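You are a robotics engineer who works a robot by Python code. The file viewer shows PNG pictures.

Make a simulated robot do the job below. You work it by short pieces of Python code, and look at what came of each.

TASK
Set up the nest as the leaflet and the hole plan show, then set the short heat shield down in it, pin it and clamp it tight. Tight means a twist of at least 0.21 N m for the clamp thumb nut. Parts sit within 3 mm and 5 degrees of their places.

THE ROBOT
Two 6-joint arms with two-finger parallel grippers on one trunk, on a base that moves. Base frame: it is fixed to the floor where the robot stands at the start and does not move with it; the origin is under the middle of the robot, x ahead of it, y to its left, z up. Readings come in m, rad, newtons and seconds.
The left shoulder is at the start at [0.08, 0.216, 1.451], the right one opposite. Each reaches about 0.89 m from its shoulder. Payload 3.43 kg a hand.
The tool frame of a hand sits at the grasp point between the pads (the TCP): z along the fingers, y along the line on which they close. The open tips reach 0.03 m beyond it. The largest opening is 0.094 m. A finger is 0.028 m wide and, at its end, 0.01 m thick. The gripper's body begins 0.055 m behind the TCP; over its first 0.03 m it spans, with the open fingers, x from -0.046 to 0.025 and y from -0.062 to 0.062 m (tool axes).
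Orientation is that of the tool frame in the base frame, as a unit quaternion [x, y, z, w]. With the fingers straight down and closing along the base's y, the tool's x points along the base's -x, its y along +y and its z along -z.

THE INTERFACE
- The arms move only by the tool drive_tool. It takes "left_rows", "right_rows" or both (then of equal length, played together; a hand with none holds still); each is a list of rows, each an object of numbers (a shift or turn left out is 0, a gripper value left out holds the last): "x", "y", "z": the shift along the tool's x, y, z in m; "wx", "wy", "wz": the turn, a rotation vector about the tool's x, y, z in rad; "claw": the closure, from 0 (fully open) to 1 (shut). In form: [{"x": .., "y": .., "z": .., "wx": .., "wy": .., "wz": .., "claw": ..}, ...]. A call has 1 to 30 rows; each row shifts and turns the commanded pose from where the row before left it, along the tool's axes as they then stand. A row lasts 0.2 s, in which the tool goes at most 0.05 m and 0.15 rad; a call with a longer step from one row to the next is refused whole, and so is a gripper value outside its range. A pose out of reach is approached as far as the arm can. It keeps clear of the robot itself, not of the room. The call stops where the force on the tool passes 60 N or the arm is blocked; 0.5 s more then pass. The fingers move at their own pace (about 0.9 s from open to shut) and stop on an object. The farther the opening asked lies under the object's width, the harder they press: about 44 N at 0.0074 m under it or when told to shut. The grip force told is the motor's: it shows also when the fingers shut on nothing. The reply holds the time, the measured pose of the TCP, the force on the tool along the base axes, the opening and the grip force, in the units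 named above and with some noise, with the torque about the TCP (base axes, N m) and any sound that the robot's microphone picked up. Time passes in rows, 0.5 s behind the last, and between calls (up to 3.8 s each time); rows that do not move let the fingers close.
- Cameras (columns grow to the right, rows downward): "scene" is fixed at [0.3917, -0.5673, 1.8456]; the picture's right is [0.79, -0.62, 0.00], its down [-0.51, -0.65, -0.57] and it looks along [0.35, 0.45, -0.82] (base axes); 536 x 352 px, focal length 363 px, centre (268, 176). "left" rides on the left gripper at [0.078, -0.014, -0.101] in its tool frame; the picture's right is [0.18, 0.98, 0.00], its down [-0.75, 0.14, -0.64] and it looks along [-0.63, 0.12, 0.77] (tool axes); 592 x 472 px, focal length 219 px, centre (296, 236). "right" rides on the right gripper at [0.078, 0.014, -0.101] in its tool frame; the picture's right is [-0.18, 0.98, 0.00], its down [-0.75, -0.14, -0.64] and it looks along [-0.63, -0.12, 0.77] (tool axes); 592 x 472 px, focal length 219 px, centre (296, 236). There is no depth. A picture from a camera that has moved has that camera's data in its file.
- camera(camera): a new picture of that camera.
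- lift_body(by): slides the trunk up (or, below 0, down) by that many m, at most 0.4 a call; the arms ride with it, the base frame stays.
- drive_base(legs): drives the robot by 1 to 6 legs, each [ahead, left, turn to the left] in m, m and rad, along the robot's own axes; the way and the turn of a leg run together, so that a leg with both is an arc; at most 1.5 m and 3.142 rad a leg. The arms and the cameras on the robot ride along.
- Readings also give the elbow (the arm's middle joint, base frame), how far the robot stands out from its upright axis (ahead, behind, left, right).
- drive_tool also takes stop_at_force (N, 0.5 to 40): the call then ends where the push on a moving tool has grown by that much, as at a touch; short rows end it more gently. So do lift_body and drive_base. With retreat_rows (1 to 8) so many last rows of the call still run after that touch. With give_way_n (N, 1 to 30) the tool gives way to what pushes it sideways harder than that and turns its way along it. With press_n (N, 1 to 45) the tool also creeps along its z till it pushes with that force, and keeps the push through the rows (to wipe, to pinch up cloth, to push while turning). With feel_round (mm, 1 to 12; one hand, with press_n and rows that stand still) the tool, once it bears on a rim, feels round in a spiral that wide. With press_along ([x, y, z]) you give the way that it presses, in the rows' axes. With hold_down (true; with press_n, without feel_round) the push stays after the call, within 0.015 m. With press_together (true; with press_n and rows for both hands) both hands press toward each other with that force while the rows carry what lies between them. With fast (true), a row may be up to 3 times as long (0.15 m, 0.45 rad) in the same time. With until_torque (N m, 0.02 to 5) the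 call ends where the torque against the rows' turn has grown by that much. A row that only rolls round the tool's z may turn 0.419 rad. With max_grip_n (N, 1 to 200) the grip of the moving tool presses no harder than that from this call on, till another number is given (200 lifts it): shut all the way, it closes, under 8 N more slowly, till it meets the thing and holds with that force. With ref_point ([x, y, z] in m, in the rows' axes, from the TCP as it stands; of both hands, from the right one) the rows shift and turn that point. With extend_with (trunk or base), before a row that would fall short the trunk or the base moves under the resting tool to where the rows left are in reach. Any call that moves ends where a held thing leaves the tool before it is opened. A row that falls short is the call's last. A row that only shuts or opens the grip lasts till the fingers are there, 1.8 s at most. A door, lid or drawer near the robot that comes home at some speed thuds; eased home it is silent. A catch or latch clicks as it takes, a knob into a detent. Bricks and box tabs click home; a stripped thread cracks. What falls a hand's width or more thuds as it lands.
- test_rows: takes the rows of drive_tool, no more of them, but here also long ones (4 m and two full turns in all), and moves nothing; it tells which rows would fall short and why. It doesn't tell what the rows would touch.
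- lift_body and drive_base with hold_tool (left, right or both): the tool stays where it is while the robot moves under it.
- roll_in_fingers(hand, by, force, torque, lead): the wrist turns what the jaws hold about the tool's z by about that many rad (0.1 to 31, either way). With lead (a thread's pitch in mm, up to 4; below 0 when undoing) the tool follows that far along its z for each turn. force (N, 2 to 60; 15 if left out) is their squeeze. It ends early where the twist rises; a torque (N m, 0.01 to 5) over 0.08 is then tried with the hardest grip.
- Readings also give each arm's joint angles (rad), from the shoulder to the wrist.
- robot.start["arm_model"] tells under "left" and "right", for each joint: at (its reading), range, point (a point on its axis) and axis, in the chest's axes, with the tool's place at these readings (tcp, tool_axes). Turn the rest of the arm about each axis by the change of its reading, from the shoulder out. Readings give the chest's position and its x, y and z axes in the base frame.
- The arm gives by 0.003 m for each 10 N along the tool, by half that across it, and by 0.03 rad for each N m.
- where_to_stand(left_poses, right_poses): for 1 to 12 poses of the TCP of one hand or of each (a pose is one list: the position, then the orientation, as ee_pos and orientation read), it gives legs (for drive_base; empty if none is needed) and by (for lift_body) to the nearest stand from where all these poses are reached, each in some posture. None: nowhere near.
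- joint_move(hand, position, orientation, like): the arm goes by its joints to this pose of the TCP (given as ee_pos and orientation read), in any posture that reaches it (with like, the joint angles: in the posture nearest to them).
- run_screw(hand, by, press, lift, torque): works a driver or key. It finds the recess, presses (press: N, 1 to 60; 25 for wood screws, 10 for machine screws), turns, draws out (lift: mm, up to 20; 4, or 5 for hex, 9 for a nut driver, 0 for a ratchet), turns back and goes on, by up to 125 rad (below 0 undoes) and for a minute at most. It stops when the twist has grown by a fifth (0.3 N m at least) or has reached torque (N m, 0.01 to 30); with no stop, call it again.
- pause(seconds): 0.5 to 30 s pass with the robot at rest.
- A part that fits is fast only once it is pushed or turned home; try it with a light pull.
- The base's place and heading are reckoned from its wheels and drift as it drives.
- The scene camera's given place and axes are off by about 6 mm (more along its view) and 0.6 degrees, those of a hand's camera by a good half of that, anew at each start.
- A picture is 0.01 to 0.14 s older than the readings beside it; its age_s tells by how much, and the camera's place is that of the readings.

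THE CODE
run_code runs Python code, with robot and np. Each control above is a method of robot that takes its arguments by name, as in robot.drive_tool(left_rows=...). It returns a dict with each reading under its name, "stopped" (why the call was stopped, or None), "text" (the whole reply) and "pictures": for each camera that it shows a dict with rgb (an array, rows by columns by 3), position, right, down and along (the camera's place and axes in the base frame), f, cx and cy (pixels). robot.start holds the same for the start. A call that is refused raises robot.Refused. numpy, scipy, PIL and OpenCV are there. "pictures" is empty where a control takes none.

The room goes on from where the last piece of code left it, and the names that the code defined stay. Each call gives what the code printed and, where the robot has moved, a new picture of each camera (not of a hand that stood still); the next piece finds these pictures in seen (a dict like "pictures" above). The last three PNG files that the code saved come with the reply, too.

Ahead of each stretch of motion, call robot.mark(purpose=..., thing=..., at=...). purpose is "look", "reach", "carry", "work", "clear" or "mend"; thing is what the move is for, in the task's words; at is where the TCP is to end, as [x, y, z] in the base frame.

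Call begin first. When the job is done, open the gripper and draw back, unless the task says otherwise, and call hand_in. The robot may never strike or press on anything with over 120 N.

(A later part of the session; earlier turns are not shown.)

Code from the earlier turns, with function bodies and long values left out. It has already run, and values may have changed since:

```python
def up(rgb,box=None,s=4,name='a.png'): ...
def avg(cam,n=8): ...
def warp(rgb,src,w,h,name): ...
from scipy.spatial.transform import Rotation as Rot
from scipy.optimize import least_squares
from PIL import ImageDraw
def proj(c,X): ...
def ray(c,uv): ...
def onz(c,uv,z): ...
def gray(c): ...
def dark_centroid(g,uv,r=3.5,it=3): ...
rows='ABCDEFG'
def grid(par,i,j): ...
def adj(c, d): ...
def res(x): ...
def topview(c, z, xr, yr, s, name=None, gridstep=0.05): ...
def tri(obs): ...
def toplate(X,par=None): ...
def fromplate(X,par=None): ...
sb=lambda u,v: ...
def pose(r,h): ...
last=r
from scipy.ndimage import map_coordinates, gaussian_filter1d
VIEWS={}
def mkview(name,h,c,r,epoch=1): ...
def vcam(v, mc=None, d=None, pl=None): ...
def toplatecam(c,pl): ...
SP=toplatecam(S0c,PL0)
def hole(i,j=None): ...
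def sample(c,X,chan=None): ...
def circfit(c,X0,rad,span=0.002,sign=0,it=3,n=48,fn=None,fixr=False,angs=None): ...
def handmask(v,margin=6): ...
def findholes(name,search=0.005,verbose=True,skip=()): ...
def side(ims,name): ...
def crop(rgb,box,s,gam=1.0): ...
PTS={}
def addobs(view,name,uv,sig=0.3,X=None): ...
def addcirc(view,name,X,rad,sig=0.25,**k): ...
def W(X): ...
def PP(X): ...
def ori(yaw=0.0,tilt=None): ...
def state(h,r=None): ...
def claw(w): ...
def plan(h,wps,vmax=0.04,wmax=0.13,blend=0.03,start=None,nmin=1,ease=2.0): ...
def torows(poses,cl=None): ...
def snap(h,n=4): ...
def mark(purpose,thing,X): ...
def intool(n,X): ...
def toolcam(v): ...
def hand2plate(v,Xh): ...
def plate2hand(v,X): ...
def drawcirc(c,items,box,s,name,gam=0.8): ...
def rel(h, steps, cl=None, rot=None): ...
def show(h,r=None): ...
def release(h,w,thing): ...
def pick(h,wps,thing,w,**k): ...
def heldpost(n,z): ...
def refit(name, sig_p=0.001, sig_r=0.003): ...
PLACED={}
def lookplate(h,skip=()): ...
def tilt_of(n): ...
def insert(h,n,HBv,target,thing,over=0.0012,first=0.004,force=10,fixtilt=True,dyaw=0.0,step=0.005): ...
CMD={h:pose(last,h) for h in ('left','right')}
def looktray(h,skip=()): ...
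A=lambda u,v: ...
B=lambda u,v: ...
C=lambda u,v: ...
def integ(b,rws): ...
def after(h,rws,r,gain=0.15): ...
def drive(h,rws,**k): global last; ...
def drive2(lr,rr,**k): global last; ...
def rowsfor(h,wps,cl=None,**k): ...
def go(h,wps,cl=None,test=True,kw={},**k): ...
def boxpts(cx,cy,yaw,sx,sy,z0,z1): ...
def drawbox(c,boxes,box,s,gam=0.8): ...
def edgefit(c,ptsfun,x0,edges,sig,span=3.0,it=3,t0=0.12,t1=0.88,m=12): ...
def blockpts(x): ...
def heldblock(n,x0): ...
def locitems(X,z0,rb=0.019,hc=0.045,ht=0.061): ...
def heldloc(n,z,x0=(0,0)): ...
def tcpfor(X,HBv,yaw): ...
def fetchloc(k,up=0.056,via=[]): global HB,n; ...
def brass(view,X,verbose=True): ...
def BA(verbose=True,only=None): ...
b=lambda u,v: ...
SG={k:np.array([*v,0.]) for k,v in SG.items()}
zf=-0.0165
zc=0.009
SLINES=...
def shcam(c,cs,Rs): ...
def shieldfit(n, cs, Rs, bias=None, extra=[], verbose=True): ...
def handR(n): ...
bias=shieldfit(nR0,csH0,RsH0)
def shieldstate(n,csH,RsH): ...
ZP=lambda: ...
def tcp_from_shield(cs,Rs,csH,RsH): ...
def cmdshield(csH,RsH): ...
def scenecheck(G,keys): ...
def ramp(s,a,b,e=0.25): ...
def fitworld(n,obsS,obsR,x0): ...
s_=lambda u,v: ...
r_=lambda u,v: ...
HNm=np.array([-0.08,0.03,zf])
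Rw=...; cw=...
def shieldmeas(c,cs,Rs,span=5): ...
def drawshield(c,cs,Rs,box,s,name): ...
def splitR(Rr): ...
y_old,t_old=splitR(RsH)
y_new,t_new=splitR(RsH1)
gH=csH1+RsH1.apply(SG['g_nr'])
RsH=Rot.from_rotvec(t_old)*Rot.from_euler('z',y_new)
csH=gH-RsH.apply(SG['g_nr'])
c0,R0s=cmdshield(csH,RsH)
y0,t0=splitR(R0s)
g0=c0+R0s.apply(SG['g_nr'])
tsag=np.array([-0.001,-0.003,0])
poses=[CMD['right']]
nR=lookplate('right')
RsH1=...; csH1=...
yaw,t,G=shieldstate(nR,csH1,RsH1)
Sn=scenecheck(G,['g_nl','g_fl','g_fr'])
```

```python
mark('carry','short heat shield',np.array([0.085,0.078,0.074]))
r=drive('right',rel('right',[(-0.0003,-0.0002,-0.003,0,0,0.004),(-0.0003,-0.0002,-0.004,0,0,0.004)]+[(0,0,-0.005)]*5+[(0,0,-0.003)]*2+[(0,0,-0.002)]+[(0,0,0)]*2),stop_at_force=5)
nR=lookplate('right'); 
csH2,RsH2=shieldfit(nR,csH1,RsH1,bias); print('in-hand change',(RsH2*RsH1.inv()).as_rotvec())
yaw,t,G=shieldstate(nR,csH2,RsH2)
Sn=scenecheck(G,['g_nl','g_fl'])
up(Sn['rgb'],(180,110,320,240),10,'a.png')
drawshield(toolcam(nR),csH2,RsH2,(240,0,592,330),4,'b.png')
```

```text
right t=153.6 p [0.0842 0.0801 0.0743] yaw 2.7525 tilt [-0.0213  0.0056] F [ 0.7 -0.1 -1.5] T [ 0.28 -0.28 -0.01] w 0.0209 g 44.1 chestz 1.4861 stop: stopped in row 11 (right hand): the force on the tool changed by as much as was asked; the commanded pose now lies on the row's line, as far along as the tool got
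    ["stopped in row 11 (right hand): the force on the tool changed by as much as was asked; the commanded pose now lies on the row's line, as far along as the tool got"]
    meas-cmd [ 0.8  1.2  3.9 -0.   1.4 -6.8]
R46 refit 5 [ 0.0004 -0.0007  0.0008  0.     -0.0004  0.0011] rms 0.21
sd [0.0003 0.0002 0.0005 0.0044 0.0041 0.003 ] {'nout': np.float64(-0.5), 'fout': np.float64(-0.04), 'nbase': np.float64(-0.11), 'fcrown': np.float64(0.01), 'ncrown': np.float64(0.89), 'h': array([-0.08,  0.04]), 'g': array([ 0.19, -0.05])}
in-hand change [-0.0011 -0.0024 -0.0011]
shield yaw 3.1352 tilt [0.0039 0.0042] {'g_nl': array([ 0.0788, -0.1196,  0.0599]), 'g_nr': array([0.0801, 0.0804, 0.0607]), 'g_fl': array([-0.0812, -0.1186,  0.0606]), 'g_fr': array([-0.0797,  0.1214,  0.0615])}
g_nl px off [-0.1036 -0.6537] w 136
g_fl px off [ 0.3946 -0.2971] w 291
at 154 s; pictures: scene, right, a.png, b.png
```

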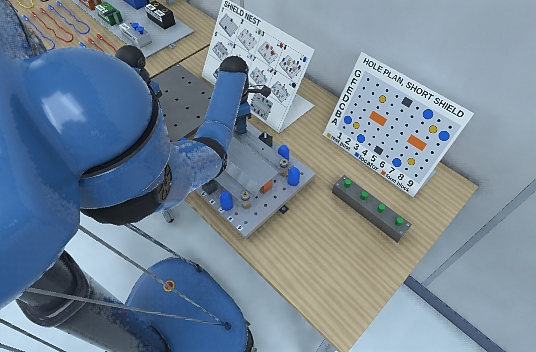

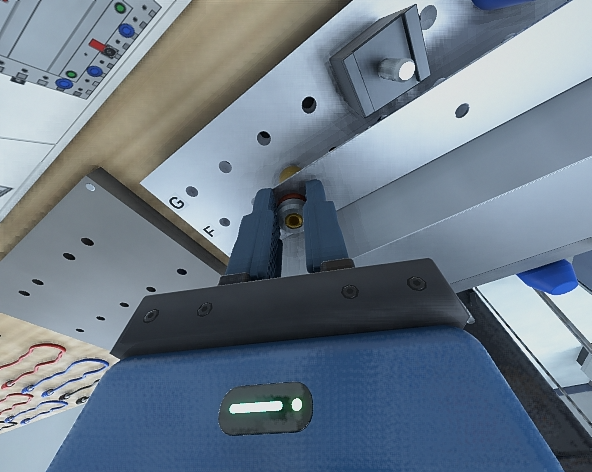

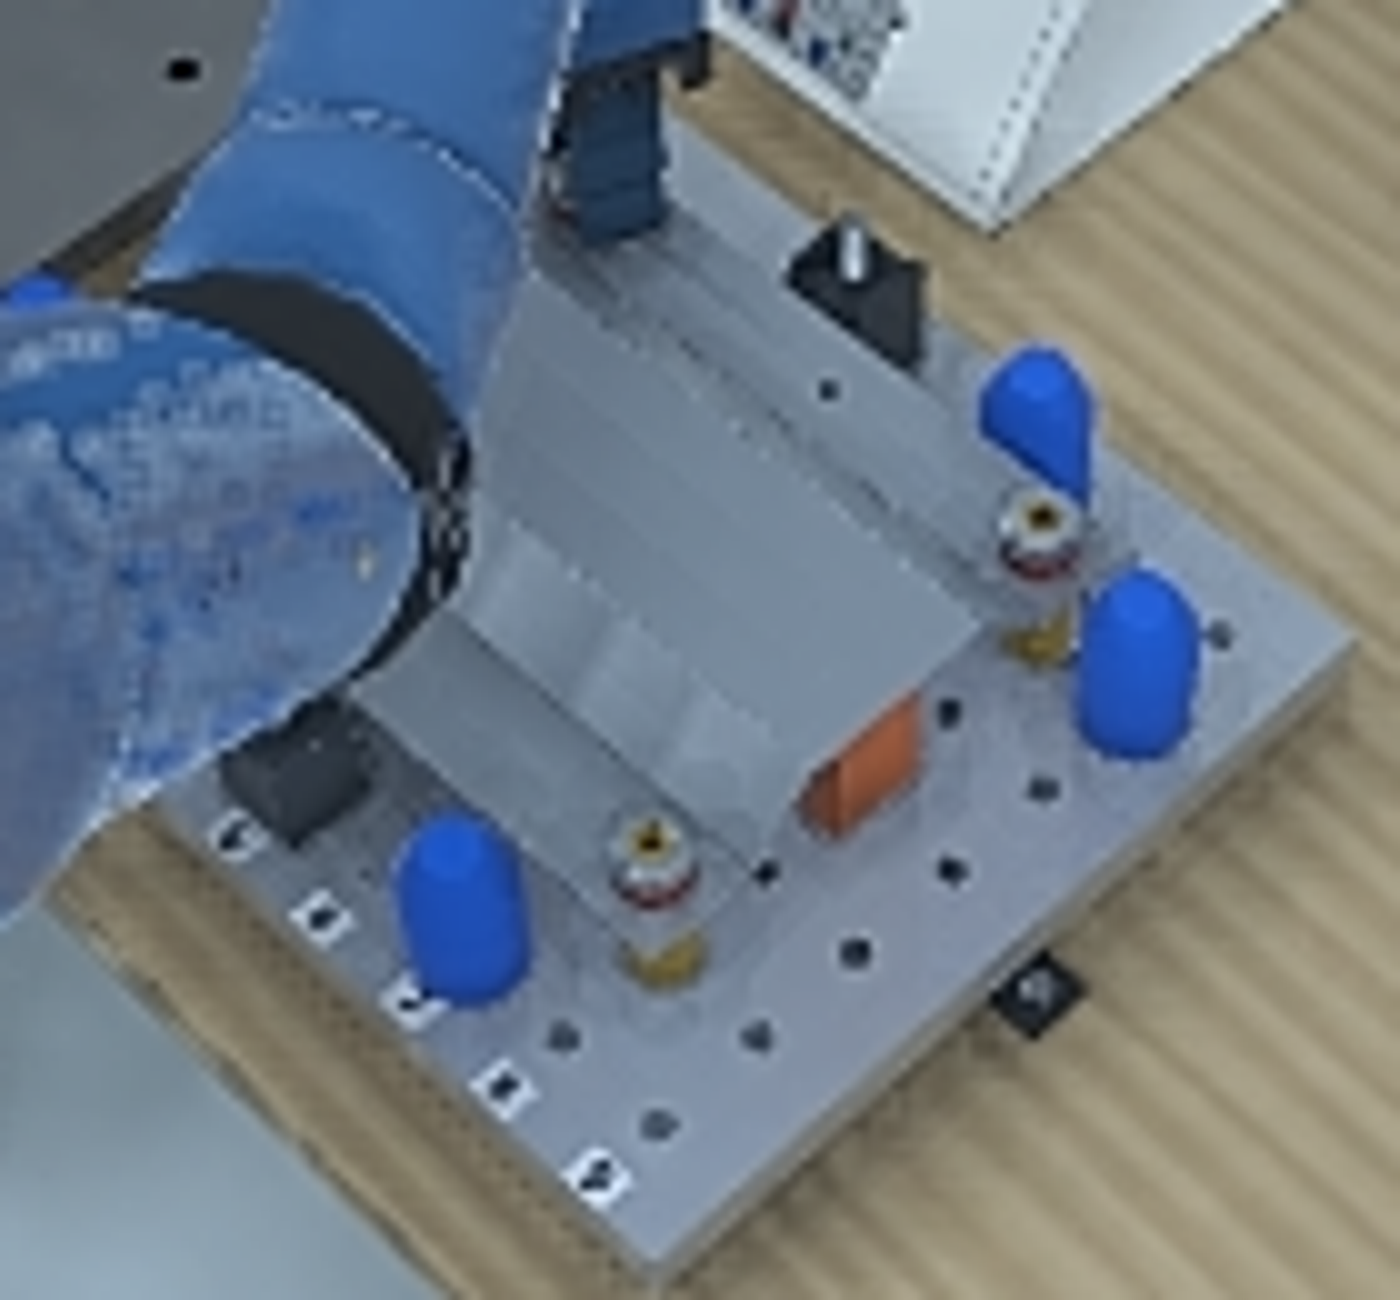

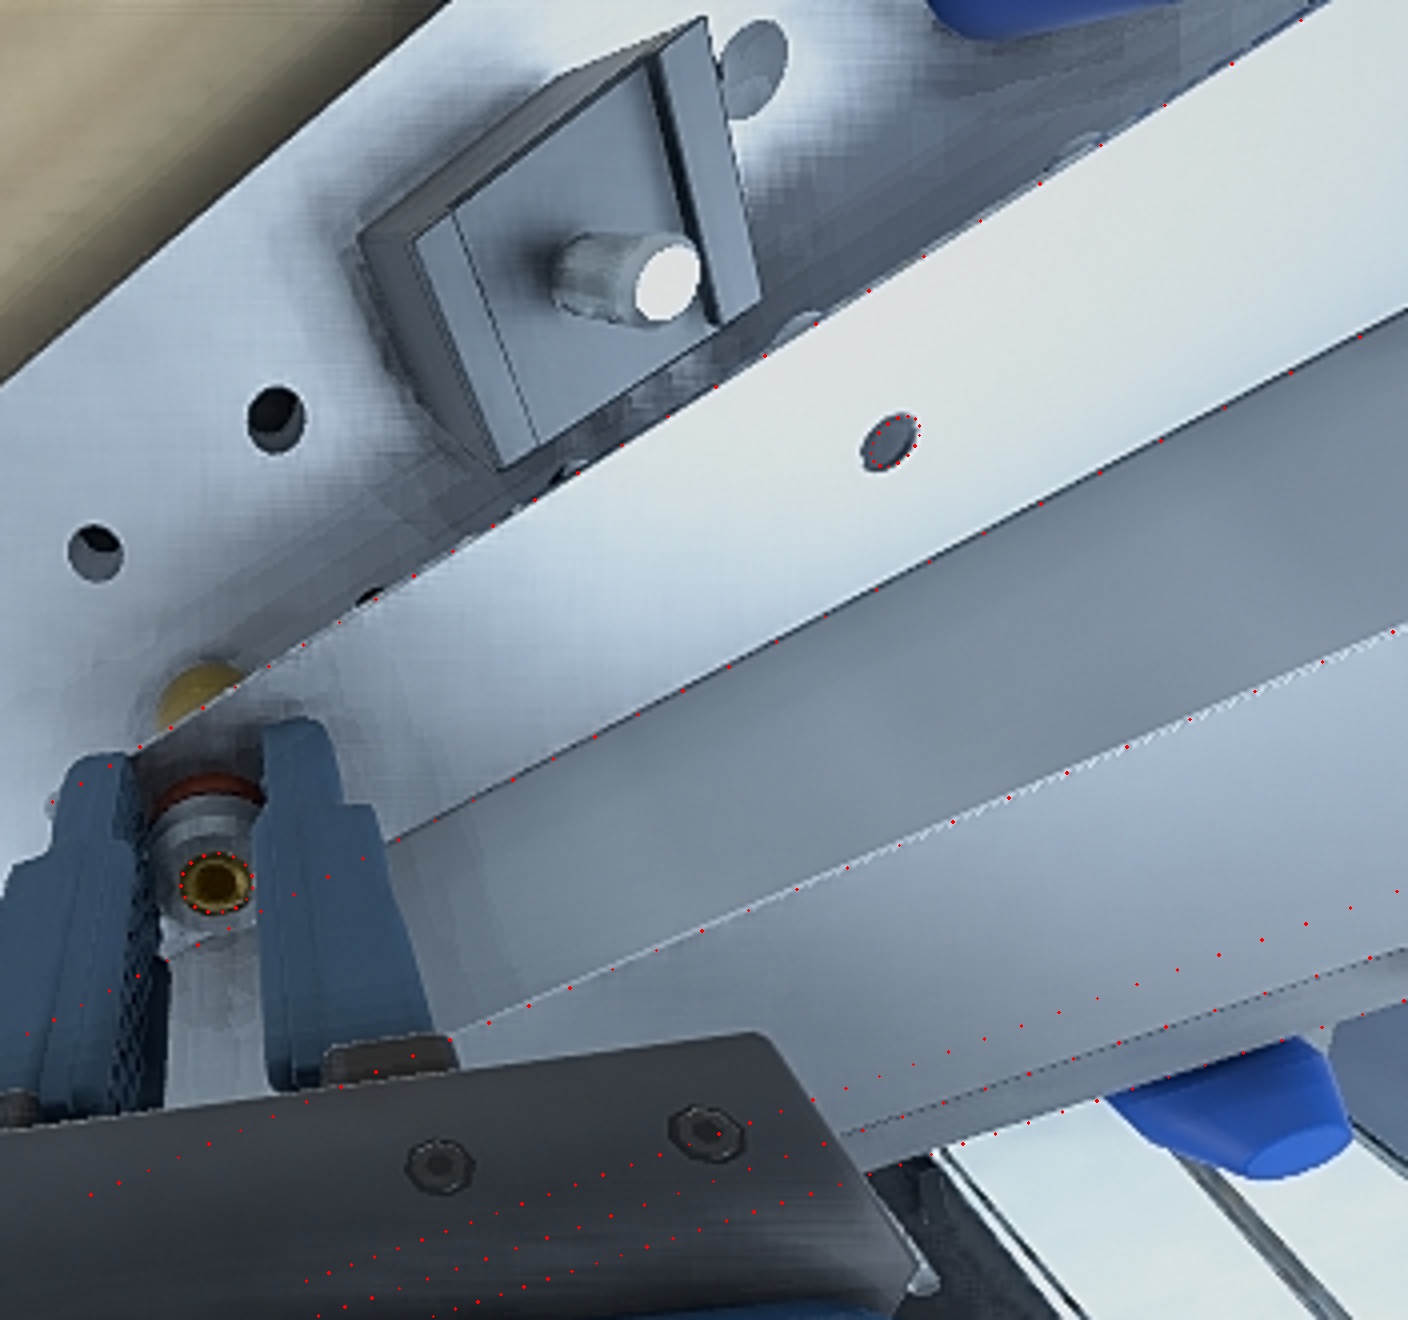

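```python
release('right',0.032,'short heat shield')
nR=lookplate('right'); csH3,RsH3=shieldfit(nR,csH2,RsH2,bias); yaw,t,G=shieldstate(nR,csH3,RsH3)
TH=0.17; OP=ori(0,[0,-TH,0]); RP=Rot.from_rotvec([0,-TH,0])
PIN=[np.array([0.1753,-0.2902-0.0599*k,0.0135]) for k in range(4)]   # head's underside
def pin_tcp(X): return np.asarray(X)+[0,0,0.012]-RP.apply([0,0,-0.023])
p=state('right')[0]; g=pin_tcp(PIN[0])
mark('reach','pin',g)
Rnow=CMD['right'][1]
go('right',[(p+[0,0,0.045],Rnow,0.02),([0.13,-0.12,0.119],ori(1.1,[0,-0.08,0]),0.05),(g+[0,0,0.06],ori(0.1,[0,-TH,0]),0.025),(g+[0,0,0.024],OP)],cl=lambda k,n:claw(0.032) if k<4 else claw(0.036),wmax=0.145,vmax=0.04,ease=1.5)
nR=lookplate('right')
c=vcam(nR)
for k in range(3):
    f=circfit(c,PIN[k]+[0,0,0.02],0.009,span=0.002); print(k,f and (f['X'],f['r'],f['rms']))
up(VIEWS[nR]['rgb'],(150,100,450,300),5,'a.png')
up(avg('scene',4)['rgb'],(160,100,330,250),8,'b.png')
```

```text
right t=154.4 p [0.0834 0.079  0.0746] yaw 2.7525 tilt [-0.0188  0.007 ] F [ 0.9 -0.6 -0.1] T [ 0.01 -0.02 -0.01] w 0.0321 g 0.1 chestz 1.4862 stop: None
    meas-cmd [-0.8 -1.1  0.3  2.4  2.6 -5.8]
R47 refit 4 [ 0.0004 -0.0002  0.0002 -0.0001 -0.0003  0.0006] rms 0.16
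sd [0.0003 0.0002 0.0005 0.0045 0.0042 0.0031] {'nout': np.float64(-0.46), 'fout': np.float64(0.05), 'nbase': np.float64(-0.13), 'fcrown': np.float64(-0.04), 'ncrown': np.float64(0.99), 'h': array([-0.07,  0.04]), 'g': array([ 0.21, -0.02])}
shield yaw 3.1351 tilt [0.0136 0.0012] {'g_nl': array([ 0.0784, -0.1197,  0.0576]), 'g_nr': array([0.0797, 0.0803, 0.0603]), 'g_fl': array([-0.0816, -0.1187,  0.0578]), 'g_fr': array([-0.08  ,  0.1213,  0.061 ])}
right t=159.8 p [ 0.1702 -0.2923  0.07  ] yaw 0.0024 tilt [-0.0003 -0.1686] F [-0.6  0.4 -0.3] T [ 0.01 -0.01  0.01] w 0.0362 g 0.1 chestz 1.4861 stop: None
    meas-cmd [-1.2 -2.1 -2.2 -0.6  1.4  2.3]
R48 refit 1 [-0.0004  0.0011  0.0007  0.0014  0.0007 -0.0001] rms 0.08
0 (array([ 0.1749, -0.2897,  0.0335]), np.float64(0.008849776749736306), np.float64(0.0005402652060030081))
1 (array([ 0.175 , -0.3497,  0.0335]), np.float64(0.008781643909557454), np.float64(0.00045536930021326826))
2 (array([ 0.1751, -0.4095,  0.0335]), np.float64(0.008892892166428292), np.float64(0.0004953452758661876))
at 160 s; pictures: scene, right, a.png, b.png
```

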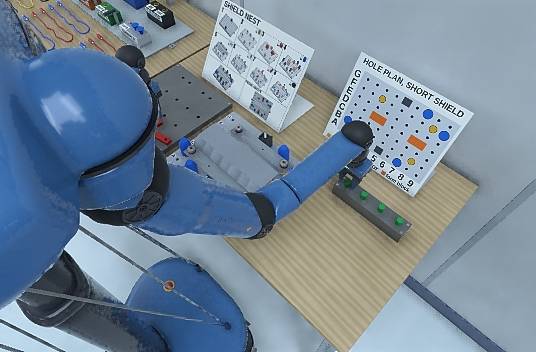

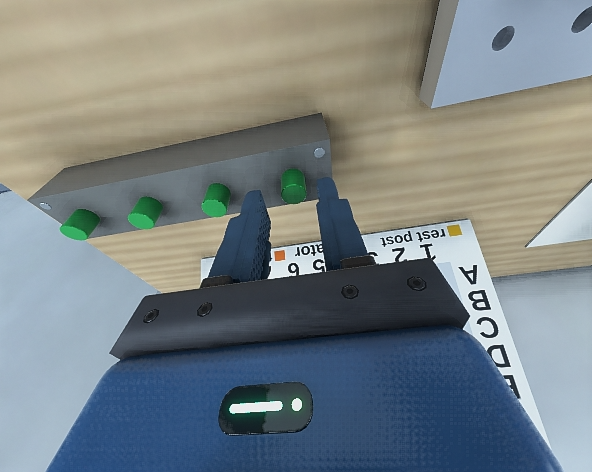

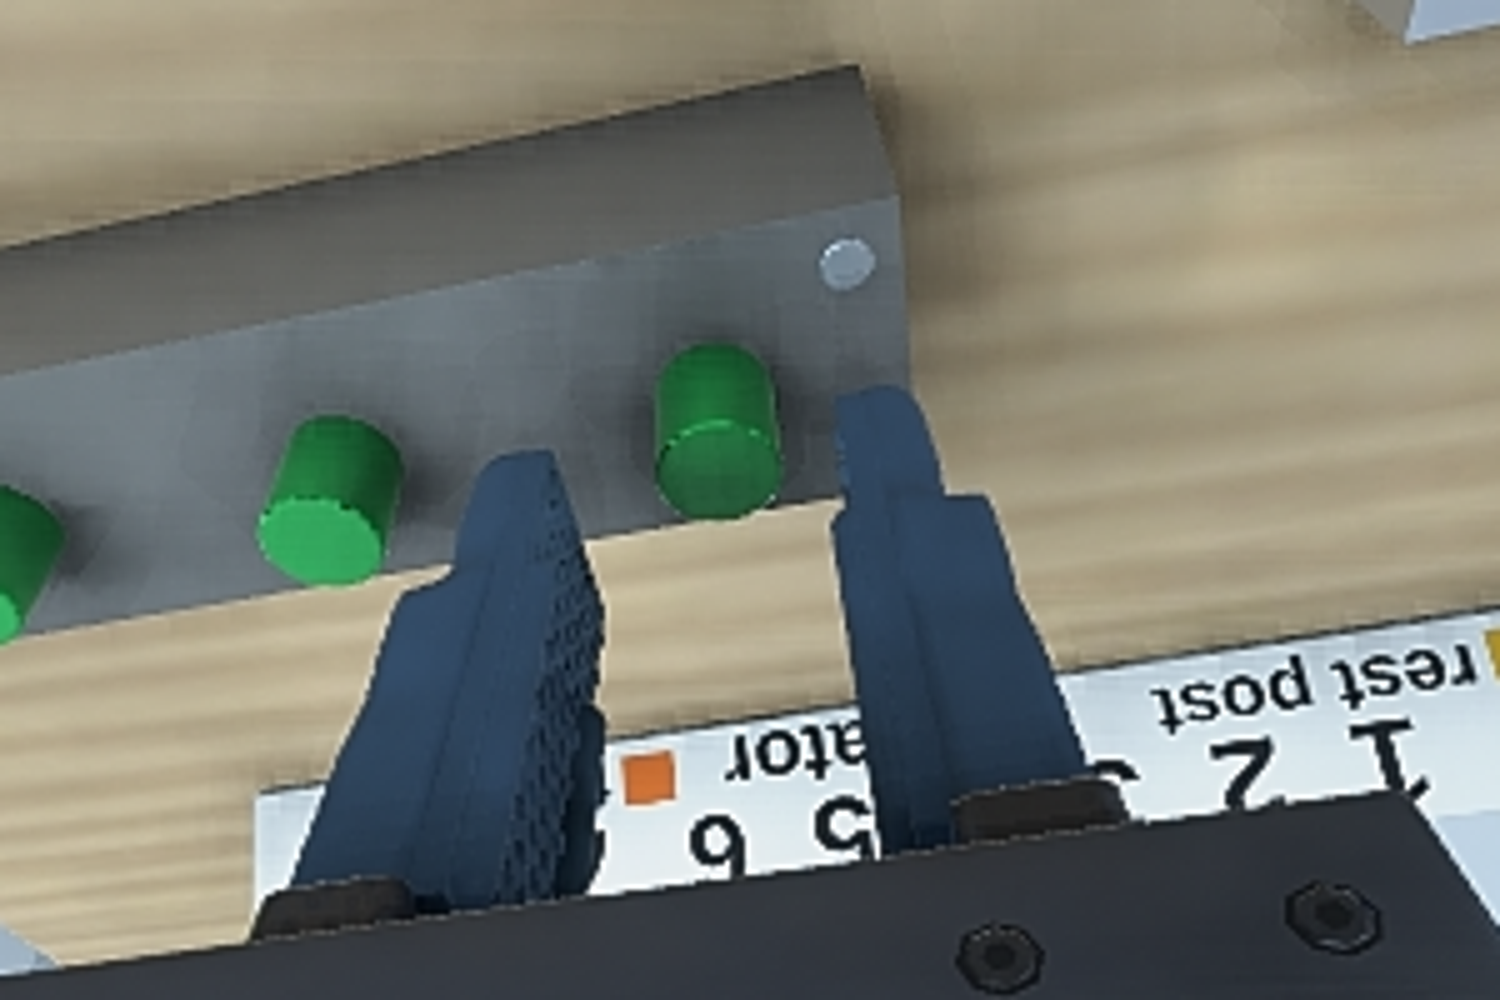

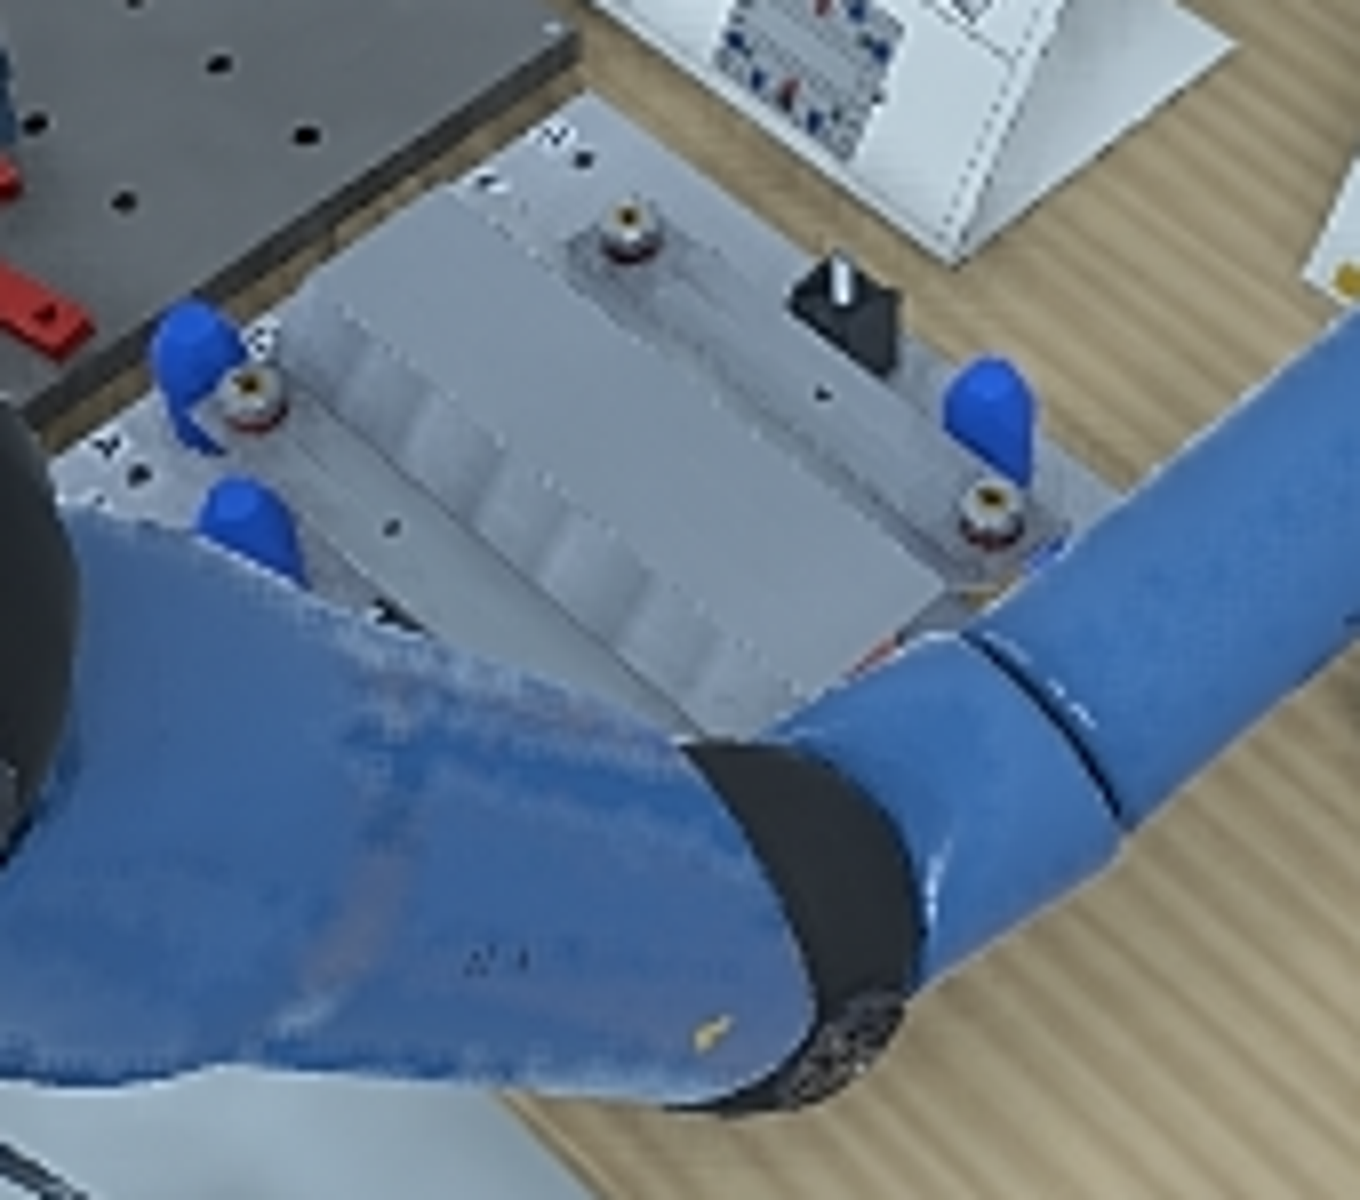

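```python
def pcam(n):
    tc=toolcam(n); q=dict(tc)
    for k in('position','right','down','along'): q[k]=RP.apply(tc[k])
    return q
def pin2hand(X): return RP.inv().apply(X)
grn=lambda s:s[...,1]-(s[...,0]+s[...,2])/2
def pinobs(n,ks):
    c=vcam(n)
    for k in ks:
        f=circfit(c,PIN[k]+[0,0,0.02],0.0089,span=0.003,fixr=True)
        if f and f['rms']<0.0008 and grn(sample(c,f['X'][None]))[0]>15: PTS['pin%d'%(k+1)]=PIN[k]+[0,0,0.02]; addobs(n,'pin%d'%(k+1),f['uv'],0.4)
    refit(n)
PIN=[np.array([0.1752,-0.2900-0.0599*k,0.0135]) for k in range(4)]
pinobs(nR,[0,1,2,3])
d=pin_tcp(PIN[0])-hand2plate(nR,[0,0,0]); print(d)
drive('right',rel('right',[(d[0]*.6,d[1]*.6,d[2]*0.25),(d[0]*.4,d[1]*.4,d[2]*0.45),(0,0,d[2]*0.3)],cl=claw(0.032)))
drive('right',[{'claw':1.0}])
nR=snap('right'); pinobs(nR,[1,2,3])
Xp=RP.apply(plate2hand(nR,PIN[0])); print('head bottom in pin frame',Xp)
def heldpin(n,Xp,show=True):
    pc=pcam(n)
    ft=circfit(pc,Xp+[0,0,0.02],0.0089,span=0.002,fixr=True,angs=np.radians(np.linspace(-50,50,16)),fn=grn,sign=-1)
    fb=circfit(pc,Xp,0.0089,span=0.002,fixr=True,angs=np.radians(np.linspace(130,230,16)),fn=grn,sign=-1)
    print('head top',ft['X'],round(ft['rms'],5),'bottom',fb['X'],round(fb['rms'],5))
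    if show: drawcirc(pc,[(ft['X'],0.0089),(fb['X'],0.0089)],(255,150,335,250),10,'a.png')
    return ft['X'],fb['X']
heldpin(nR,Xp)
```

```text
R48 refit 5 [-0.0004  0.0009  0.001   0.0015  0.0009  0.0001] rms 0.23
[ 0.0014  0.0013 -0.0229]
right t=160.8 p [ 0.1733 -0.2902  0.048 ] yaw 0.0021 tilt [ 0.0018 -0.1665] F [0.4 0.2 1. ] T [0.   0.   0.01] w 0.0322 g 0.1 chestz 1.4862 stop: None
    meas-cmd [ 0.7 -1.  -1.   1.6  3.2  2. ]
right t=161.6 p [ 0.1729 -0.2904  0.0476] yaw 0.0020 tilt [ 0.0036 -0.1708] F [-0.8 -0.5 -0.4] T [ 0.05 -0.02 -0.02] w 0.0163 g 44.1 chestz 1.4861 stop: None
    meas-cmd [ 0.2 -1.1 -1.2  3.1 -1.5  1.9]
R49 refit 3 [-0.001  -0.0002 -0.0003  0.0007  0.0002 -0.0022] rms 0.21
head bottom in pin frame [ 0.0033  0.0004 -0.0338]
head top [ 0.0022 -0.0006 -0.0138] 0.00083 bottom [ 0.0045 -0.0001 -0.0338] 0.00013
at 162 s; pictures: scene, right, a.png
```

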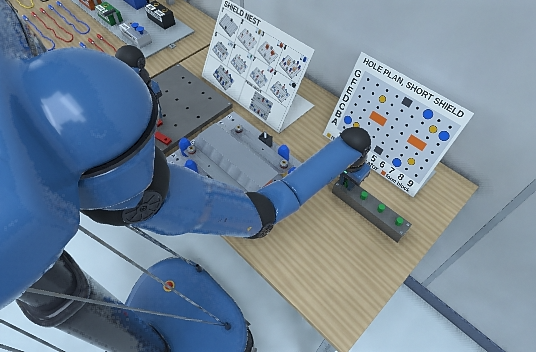

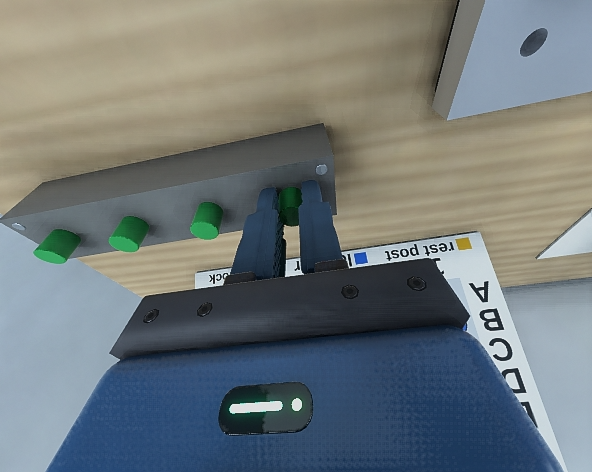

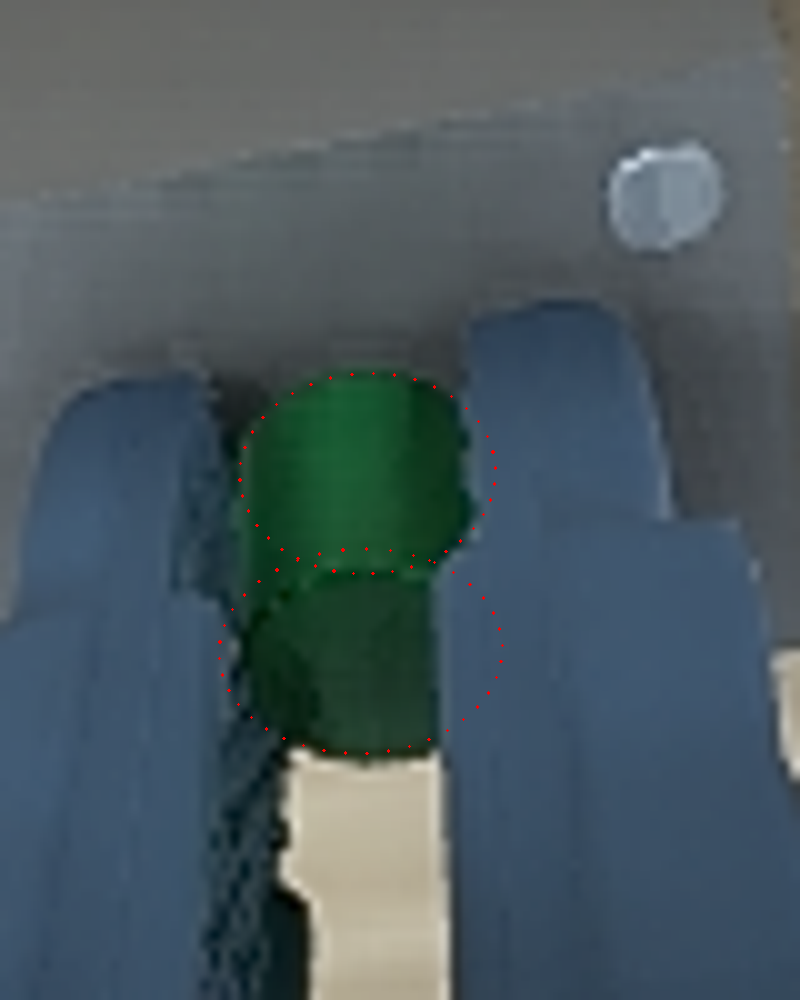

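```python
Xp=np.array([0.0038,0.0,-0.0338]); GZ=0.0595
T=hole('F3')+[0,0,GZ]-Xp
mark('carry','pin',T)
p=state('right')[0]
go('right',[(p+[0,0,0.112],None,0.058),(T+[0,0,0.066],None,0.014),(T+[0,0,0.050],OP)],vmax=0.04)
nR=lookplate('right')
up(VIEWS[nR]['rgb'],(255,130,335,250),10,'a.png')
```

```text
right t=165.4 p [0.0752 0.0788 0.1448] yaw 0.0020 tilt [ 0.0036 -0.1708] F [1.  0.3 0.2] T [-0.01  0.02 -0.01] w 0.0163 g 44.5 chestz 1.4862 stop: None
    meas-cmd [-1.  -1.2  1.5  3.2 -0.8  2.6]
R50 refit 2 [-0.0004  0.0003 -0.0002  0.0003  0.0006  0.0003] rms 0.08
at 165 s; pictures: scene, right, a.png
```

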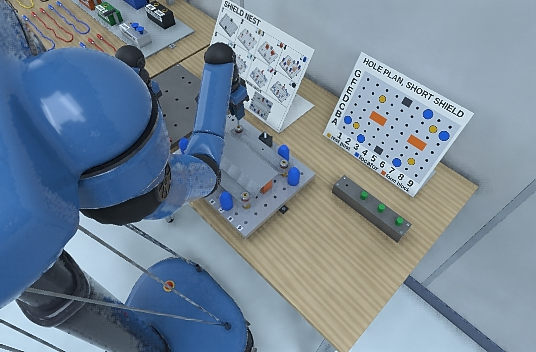

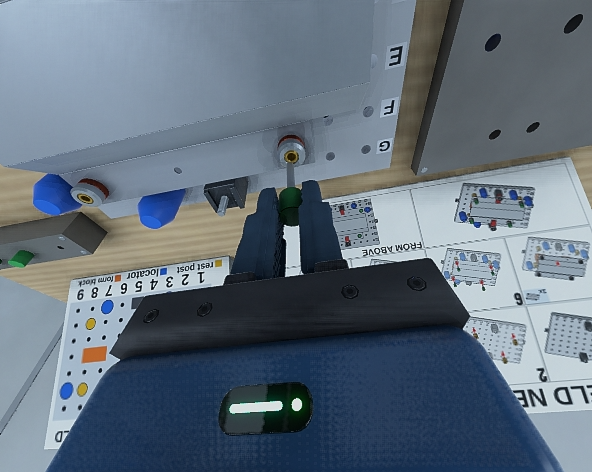

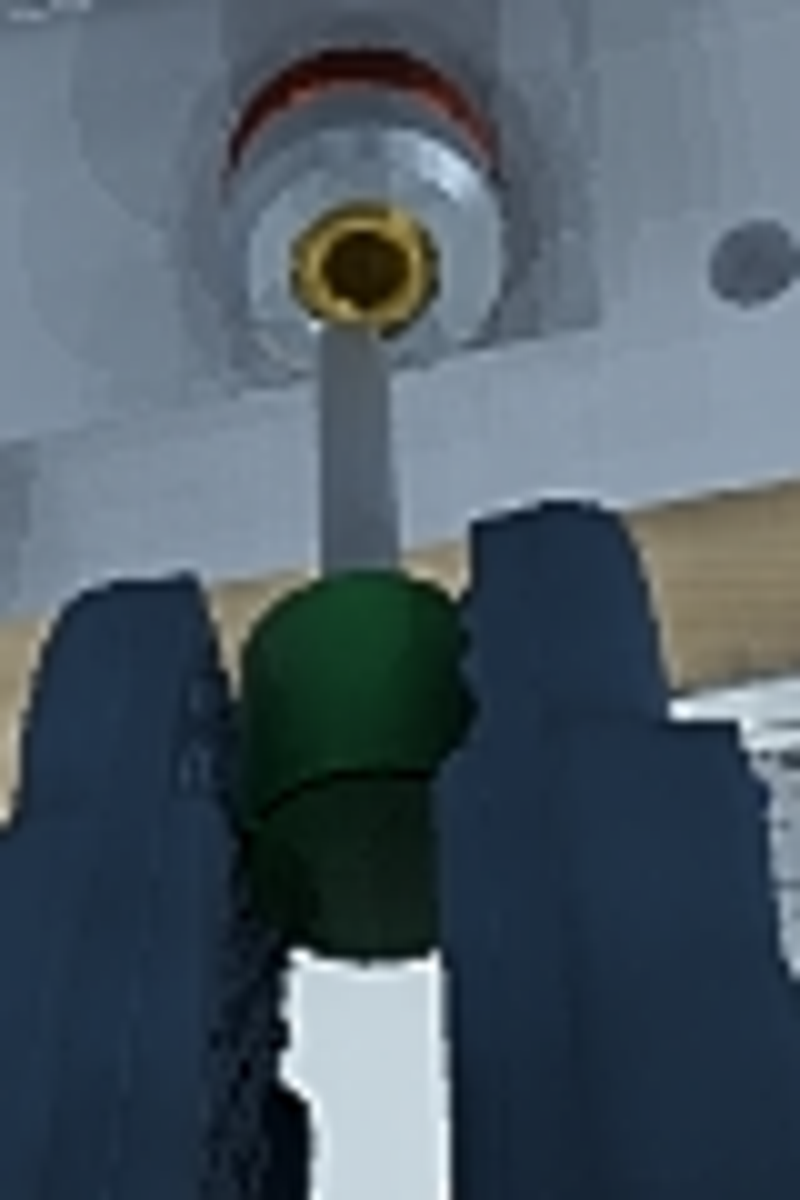

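```python
c=vcam(nR); pc=pcam(nR)
f=brass(nR,hole('F3')+[0,0,GZ]); print('F3 grommet',f['X'],f['r']); f8=brass(nR,hole('F8')+[0,0,GZ]); print('F8',f8['X'],f8['r'])
ft,fb=heldpin(nR,Xp,False)
def shankline(n,Xp,L0=0.016,L1=0.036):
    pc=pcam(n); ys=[]
    for l in np.linspace(L0,L1,9):
        yy=np.linspace(-0.006,0.006,61); s=np.mean([sample(pc,Xp*[1,0,1]+np.stack([0*yy,yy,-l+dl+0*yy],1)).mean(-1) for dl in(-0.001,0,0.001)],0)
        gr=np.abs(gaussian_filter1d(s,2,order=1,mode='nearest')); a=yy[:30][gr[:30].argmax()]; b=yy[31:][gr[31:].argmax()]; ys.append(((a+b)/2,b-a))
    return np.array(ys)
print(shankline(nR,Xp).T)
im=drawcirc(pc,[(Xp-[0,0,l],0.003) for l in (0.04,0.044)]+[(Xp,0.0085),(Xp+[0,0,0.02],0.0085)],(270,140,315,235),14,'a.png')
print('tip',hand2plate(nR,pin2hand(Xp-[0,0,0.042])),'head',hand2plate(nR,pin2hand(Xp)))
```

```text
F3 grommet [0.0779 0.081  0.0595] 0.005795322071528097
F8 [ 0.079  -0.1184  0.0595] 0.005868473872576819
head top [ 0.0026  0.0003 -0.0138] 0.0006 bottom [ 0.0048 -0.     -0.0338] 0.00029
[[-0.0002 -0.0002 -0.0001 -0.0002 -0.0002 -0.0002 -0.0002 -0.0001 -0.0001]
 [ 0.006   0.006   0.0058  0.0056  0.0056  0.0056  0.0056  0.0058  0.0058]]
tip [0.0787 0.0796 0.0688] head [0.0787 0.0794 0.1108]
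at 165 s; pictures: a.png
```

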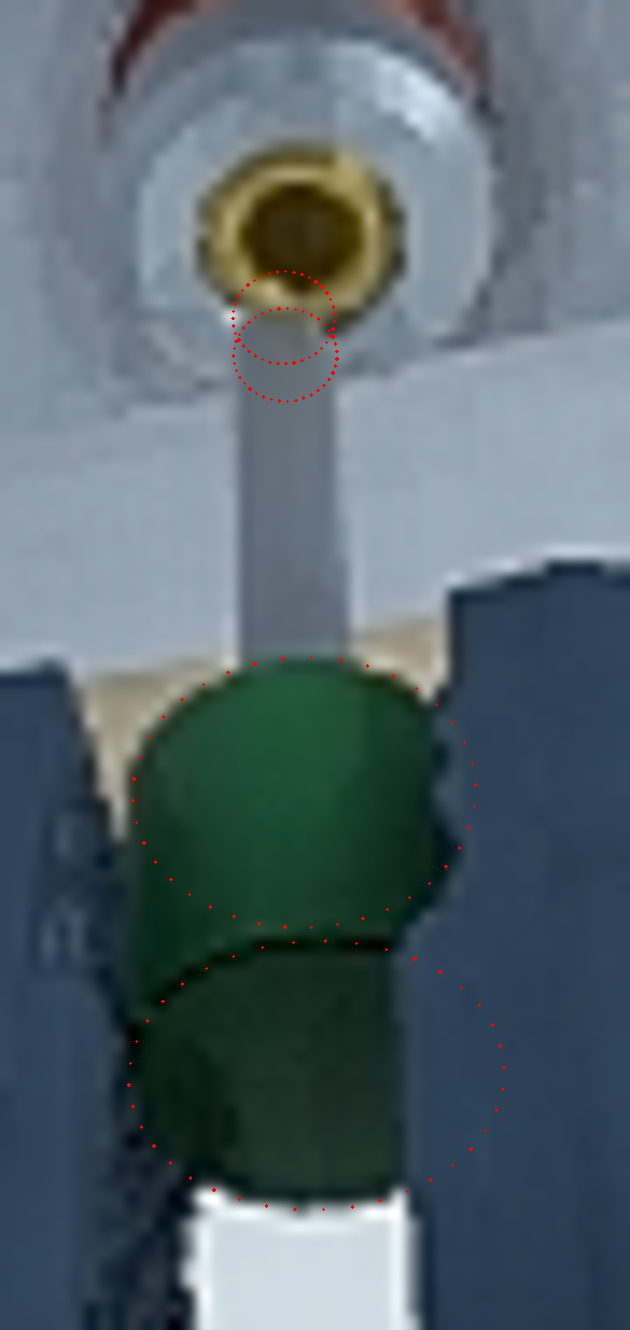

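```python
PTS['studG']=np.array([0.12,0,0.066]); PTS['studA']=np.array([-0.12,0,0.066])
for nm in ['A3','A7','B1','G7','F9']: PTS['top'+nm]=hole(nm)+[0,0,0.0612]
# tray holes as landmarks, from the left views
TH_={}
for nm,X,views in [('t_b2a',[0.141,0.3105,-0.0122],['L19','L22','L25']),('t_b2b',[0.141,0.3505,-0.0122],['L19','L22','L25']),('t_l5',[0.0502,0.2664,-0.0122],['L25','L35','L36','L38']),('t_l4',[0.0502,0.3286,-0.0122],['L38','L28']),('t_p4',[-0.03,0.292,-0.0122],['L22','L38'])]:
    o=[]
    for v in views:
        f=circfit(vcam(v),X,0.005,span=0.003,sign=1)
        if f and f['rms']<0.0004 and abs(f['r']-0.005)<0.0008: o.append(f['X'])
    print(nm,o)
    if o: PTS[nm]=np.mean(o,0); TH_[nm]=1
def lookmore(h,n=None,holes=None):
    n=snap(h) if n is None else n
    for it in range(2):
        c=vcam(n); VIEWS[n]['obs']=[]; names=[]
        for i in range(7):
            for j in range(9):
                nm=rows[i]+str(j+1)
                if nm in PLACED or nm in('A5','G5') or (0<i<6 and 0<j<8 and nm!='F2'): continue
                X=hole(i,j); uv=proj(c,X)
                if (X-c['position'])@c['along']<0.03 or not(8<uv[0]<584 and 8<uv[1]<464): continue
                f=circfit(c,X,0.005,span=0.0028,sign=1)
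                if f is None or f['rms']>0.0005 or abs(f['r']-0.005)>0.0006 or np.linalg.norm(f['X']-X)>0.003: continue
                a=np.linspace(0,6.28,16); ring=sample(c,f['X']+0.0075*np.stack([np.cos(a),np.sin(a),0*a],1)).mean(-1)
                if ring.min()<sample(c,f['X'][None]).mean()+10: continue
                VIEWS[n]['obs'].append((('h',i,j),f['uv'],0.25)); names.append(nm)
        for nm,rad,sg,sp in [(k,0.005,1,0.0028) for k in TH_]+[('screwFR',0.0035,-1,0.002),('screwR',0.0035,-1,0.002)]:
            X=PTS[nm]; uv=proj(c,X)
            if (X-c['position'])@c['along']<0.03 or not(8<uv[0]<584 and 8<uv[1]<464): continue
            f=circfit(c,X,rad,span=sp,sign=sg)
            if f is None or f['rms']>0.0005 or abs(f['r']-rad)>0.0006 or np.linalg.norm(f['X']-X)>0.003 or f['con']<1.0: continue
            addobs(n,nm,f['uv'],0.4); names.append(nm)
        if len(VIEWS[n]['obs']): refit(n)
    print(names); return n
lookmore('right',nR)
for z in (0.058,0.0595):
    f=brass(nR,hole('F3')+[0,0,z]); f8=brass(nR,hole('F8')+[0,0,z]); print(f['X'],f8['X'])
print('tip',hand2plate(nR,pin2hand(Xp-[0,0,0.042])))
for v in ['R47']:
    lookmore('right',v); print(brass(v,hole('F3')+[0,0,0.0595])['X'])
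print(tri([(vcam('R47'),brass('R47',hole('F3')+[0,0,0.0595])['uv']),(vcam(nR),f['uv'])]))
```

```text
t_b2a []
t_b2b []
t_l5 []
t_l4 []
t_p4 []
R50 refit 4 [-0.0002  0.0003 -0.0002  0.0002  0.0012  0.0022] rms 0.54
R50 refit 4 [-0.0002  0.0003 -0.0002  0.0002  0.0012  0.0022] rms 0.54
['F1', 'G1', 'G2', 'screwFR']
[0.0789 0.0809 0.058 ] [ 0.0804 -0.1203  0.058 ]
[0.0781 0.081  0.0595] [ 0.0796 -0.1185  0.0595]
tip [0.0789 0.0796 0.0688]
R47 refit 5 [ 0.0005 -0.0002  0.0001 -0.      0.0001  0.0029] rms 0.81
R47 refit 5 [ 0.0005 -0.0002  0.0001 -0.      0.0001  0.0029] rms 0.81
['G1', 'G2', 'G3', 'G4', 'screwFR']
[0.0793 0.0806 0.0595]
(array([0.0787, 0.081 , 0.0584]), np.float64(0.08020806540304193))
at 165 s; pictures: none, as the robot has not moved
```

```python
GZ=0.0585
mark('work','pin',hole('F3')+[0,0,GZ]-Xp)
steps=[(-0.0003,0.0013,-0.003)]+[(0,0,-0.005)]*4+[(0.0005,-0.0004,-0.005)]*2+[(0,0,-0.005)]*3+[(0,0,-0.003),(0,0,-0.003)]+[(0,0,0)]*2
r=drive('right',rel('right',steps),stop_at_force=8)
nR=lookmore('right')
print('head',hand2plate(nR,pin2hand(Xp))); heldpin(nR,Xp,False)
up(VIEWS[nR]['rgb'],(255,150,335,250),10,'a.png')
```

```text
right t=168.3 p [0.077  0.0786 0.0934] yaw -0.0002 tilt [ 0.0053 -0.1729] F [0.  0.1 4.7] T [-0.03  0.02 -0.03] w 0.0163 g 43.9 chestz 1.4862 stop: None
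    meas-cmd [ 0.3 -1.6  3.9  4.8 -2.8  0.4]
R51 refit 3 [-0.0013  0.0011 -0.0003  0.0005  0.0012  0.0024] rms 0.25
R51 refit 3 [-0.0013  0.0011 -0.0003  0.0005  0.0012  0.0024] rms 0.25
['G1', 'G2', 'screwFR']
head [0.0797 0.0801 0.0593]
head top [ 0.0029 -0.0005 -0.0138] 0.00095 bottom [ 0.0042  0.0001 -0.0338] 0.00035
at 168 s; pictures: scene, right, a.png
```

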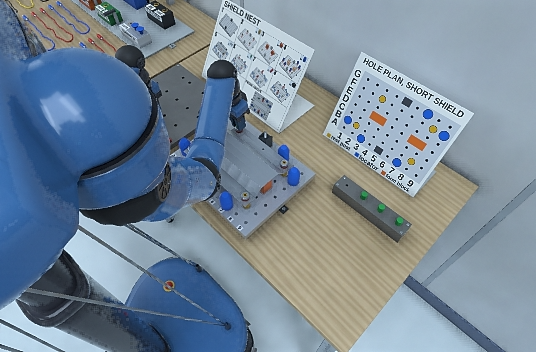

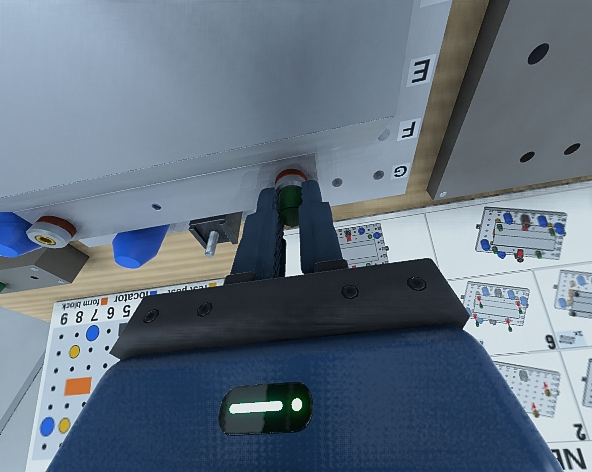

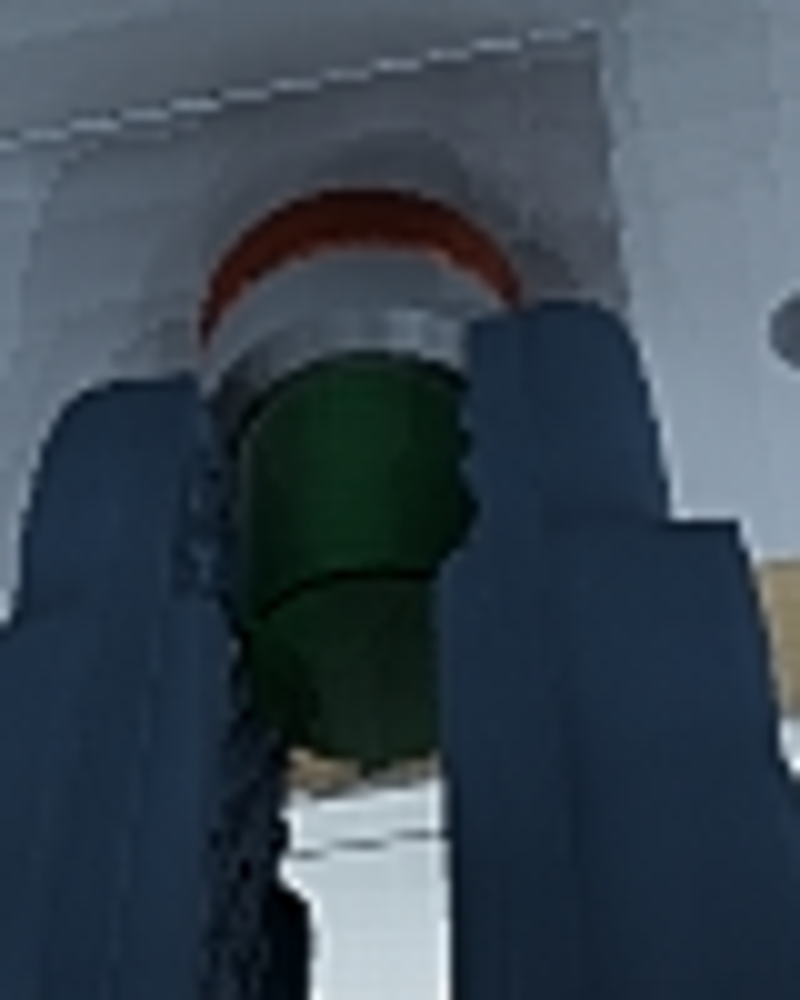

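```python
def fetchpin(k,up=0.034,via=[]):
    global nR,Xp
    release('right',0.032,'pin')
    p=state('right')[0]; g=pin_tcp(PIN[k])+[0,0.001,0.0005]
    pick('right',[(p+[0,0,up],None,0.012)]+via+[(g+[0,0,0.05],None,0.025),(g,OP)],'pin',0.032,vmax=0.045)
    nR=snap('right')
    if k<3: pinobs(nR,list(range(k+1,4)))
    Xp=RP.apply(plate2hand(nR,PIN[k])); print('head bottom in pin frame',Xp)
    ft,fb=heldpin(nR,Xp)
    Xp=np.array([fb[0]-0.0008,-0.0001,Xp[2]]); print('Xp',Xp)
def overgrommet(nm,via=[],hov=0.050):
    global nR
    T=hole(nm)+[0,0,0.059]-Xp; mark('carry','pin',T); p=state('right')[0]
    go('right',[(p+[0,0,0.112],None,0.058)]+via+[(T+[0,0,0.066],None,0.014),(T+[0,0,hov],OP)],vmax=0.042)
    nR=lookmore('right'); print(shankline(nR,Xp).T[0]); heldpin(nR,Xp,False)
    f=brass(nR,hole(nm)+[0,0,0.059]); tip=hand2plate(nR,pin2hand(Xp-[0,0,0.042])); print('grommet',f['X'],f['r'],f['rms'],'tip',tip)
    drawcirc(pcam(nR),[(Xp-[0,0,0.041],0.003),(Xp,0.0083),(Xp+[0,0,0.02],0.0083)],(265,135,320,235),12,'a.png')
    return f['X'],tip
fetchpin(1,via=[([0.125,-0.13,0.125],None,0.05)])
assert 0.015<last['right_grip_width']<0.018
gX,tip=overgrommet('B8')
```

```text
right t=169.5 p [0.0773 0.0788 0.0929] yaw -0.0002 tilt [ 0.0055 -0.169 ] F [-0.3  0.   0.3] T [-0.01 -0.03 -0.04] w 0.0328 g 0.1 chestz 1.4861 stop: None
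    meas-cmd [ 0.6 -1.4  3.4  5.   1.2  0.4]
right t=173.7 p [ 0.1702 -0.3483  0.0497] yaw -0.0002 tilt [ 0.0055 -0.169 ] F [ 0.3 -0.3 -0.6] T [0.03 0.03 0.01] w 0.0328 g 0.1 chestz 1.4861 stop: None
    meas-cmd [-1.1  0.6  1.   5.5  1.   0.8]
right t=174.7 p [ 0.1725 -0.3484  0.0494] yaw 0.0005 tilt [-0.0027 -0.1724] F [ 0.8 -2.6  0.7] T [-0.1  -0.01  0.  ] w 0.0163 g 43.6 chestz 1.4862 stop: None
    meas-cmd [ 1.4  0.4  0.6 -3.5 -2.6 -0. ]
R52 refit 2 [-0.0014 -0.0004 -0.0008  0.0005  0.0003 -0.0012] rms 0.15
head bottom in pin frame [ 0.004  -0.0012 -0.0352]
head top [ 0.0028 -0.0013 -0.0152] 0.00081 bottom [ 0.005  -0.0004 -0.0352] 5e-05
Xp [ 0.0042 -0.0001 -0.0352]
right t=178.0 p [-0.0844 -0.1201  0.1443] yaw 0.0020 tilt [ 0.0036 -0.1708] F [ 0.2  0.1 -1. ] T [0.02 0.02 0.04] w 0.0163 g 43.6 chestz 1.4861 stop: None
    meas-cmd [-0.2 -0.2  0.2  3.2 -0.8  2.6]
R53 refit 5 [-0.0007 -0.0006 -0.0001 -0.0007  0.0007 -0.0003] rms 0.16
R53 refit 5 [-0.0007 -0.0006 -0.0001 -0.0007  0.0007 -0.0003] rms 0.16
['A6', 'A8', 'A9', 'B9', 'C9']
[ 0.0001  0.     -0.0009 -0.0008  0.0007 -0.0007 -0.0006  0.0007 -0.0011]
head top [ 0.0032 -0.0014 -0.0152] 0.00081 bottom [ 0.0052 -0.0002 -0.0352] 0.00015
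grommet [-0.0811 -0.1191  0.059 ] 0.0058412870032056325 0.0002990641649990534 tip [-0.081  -0.1205  0.0671]
at 178 s; pictures: scene, right, a.png
```

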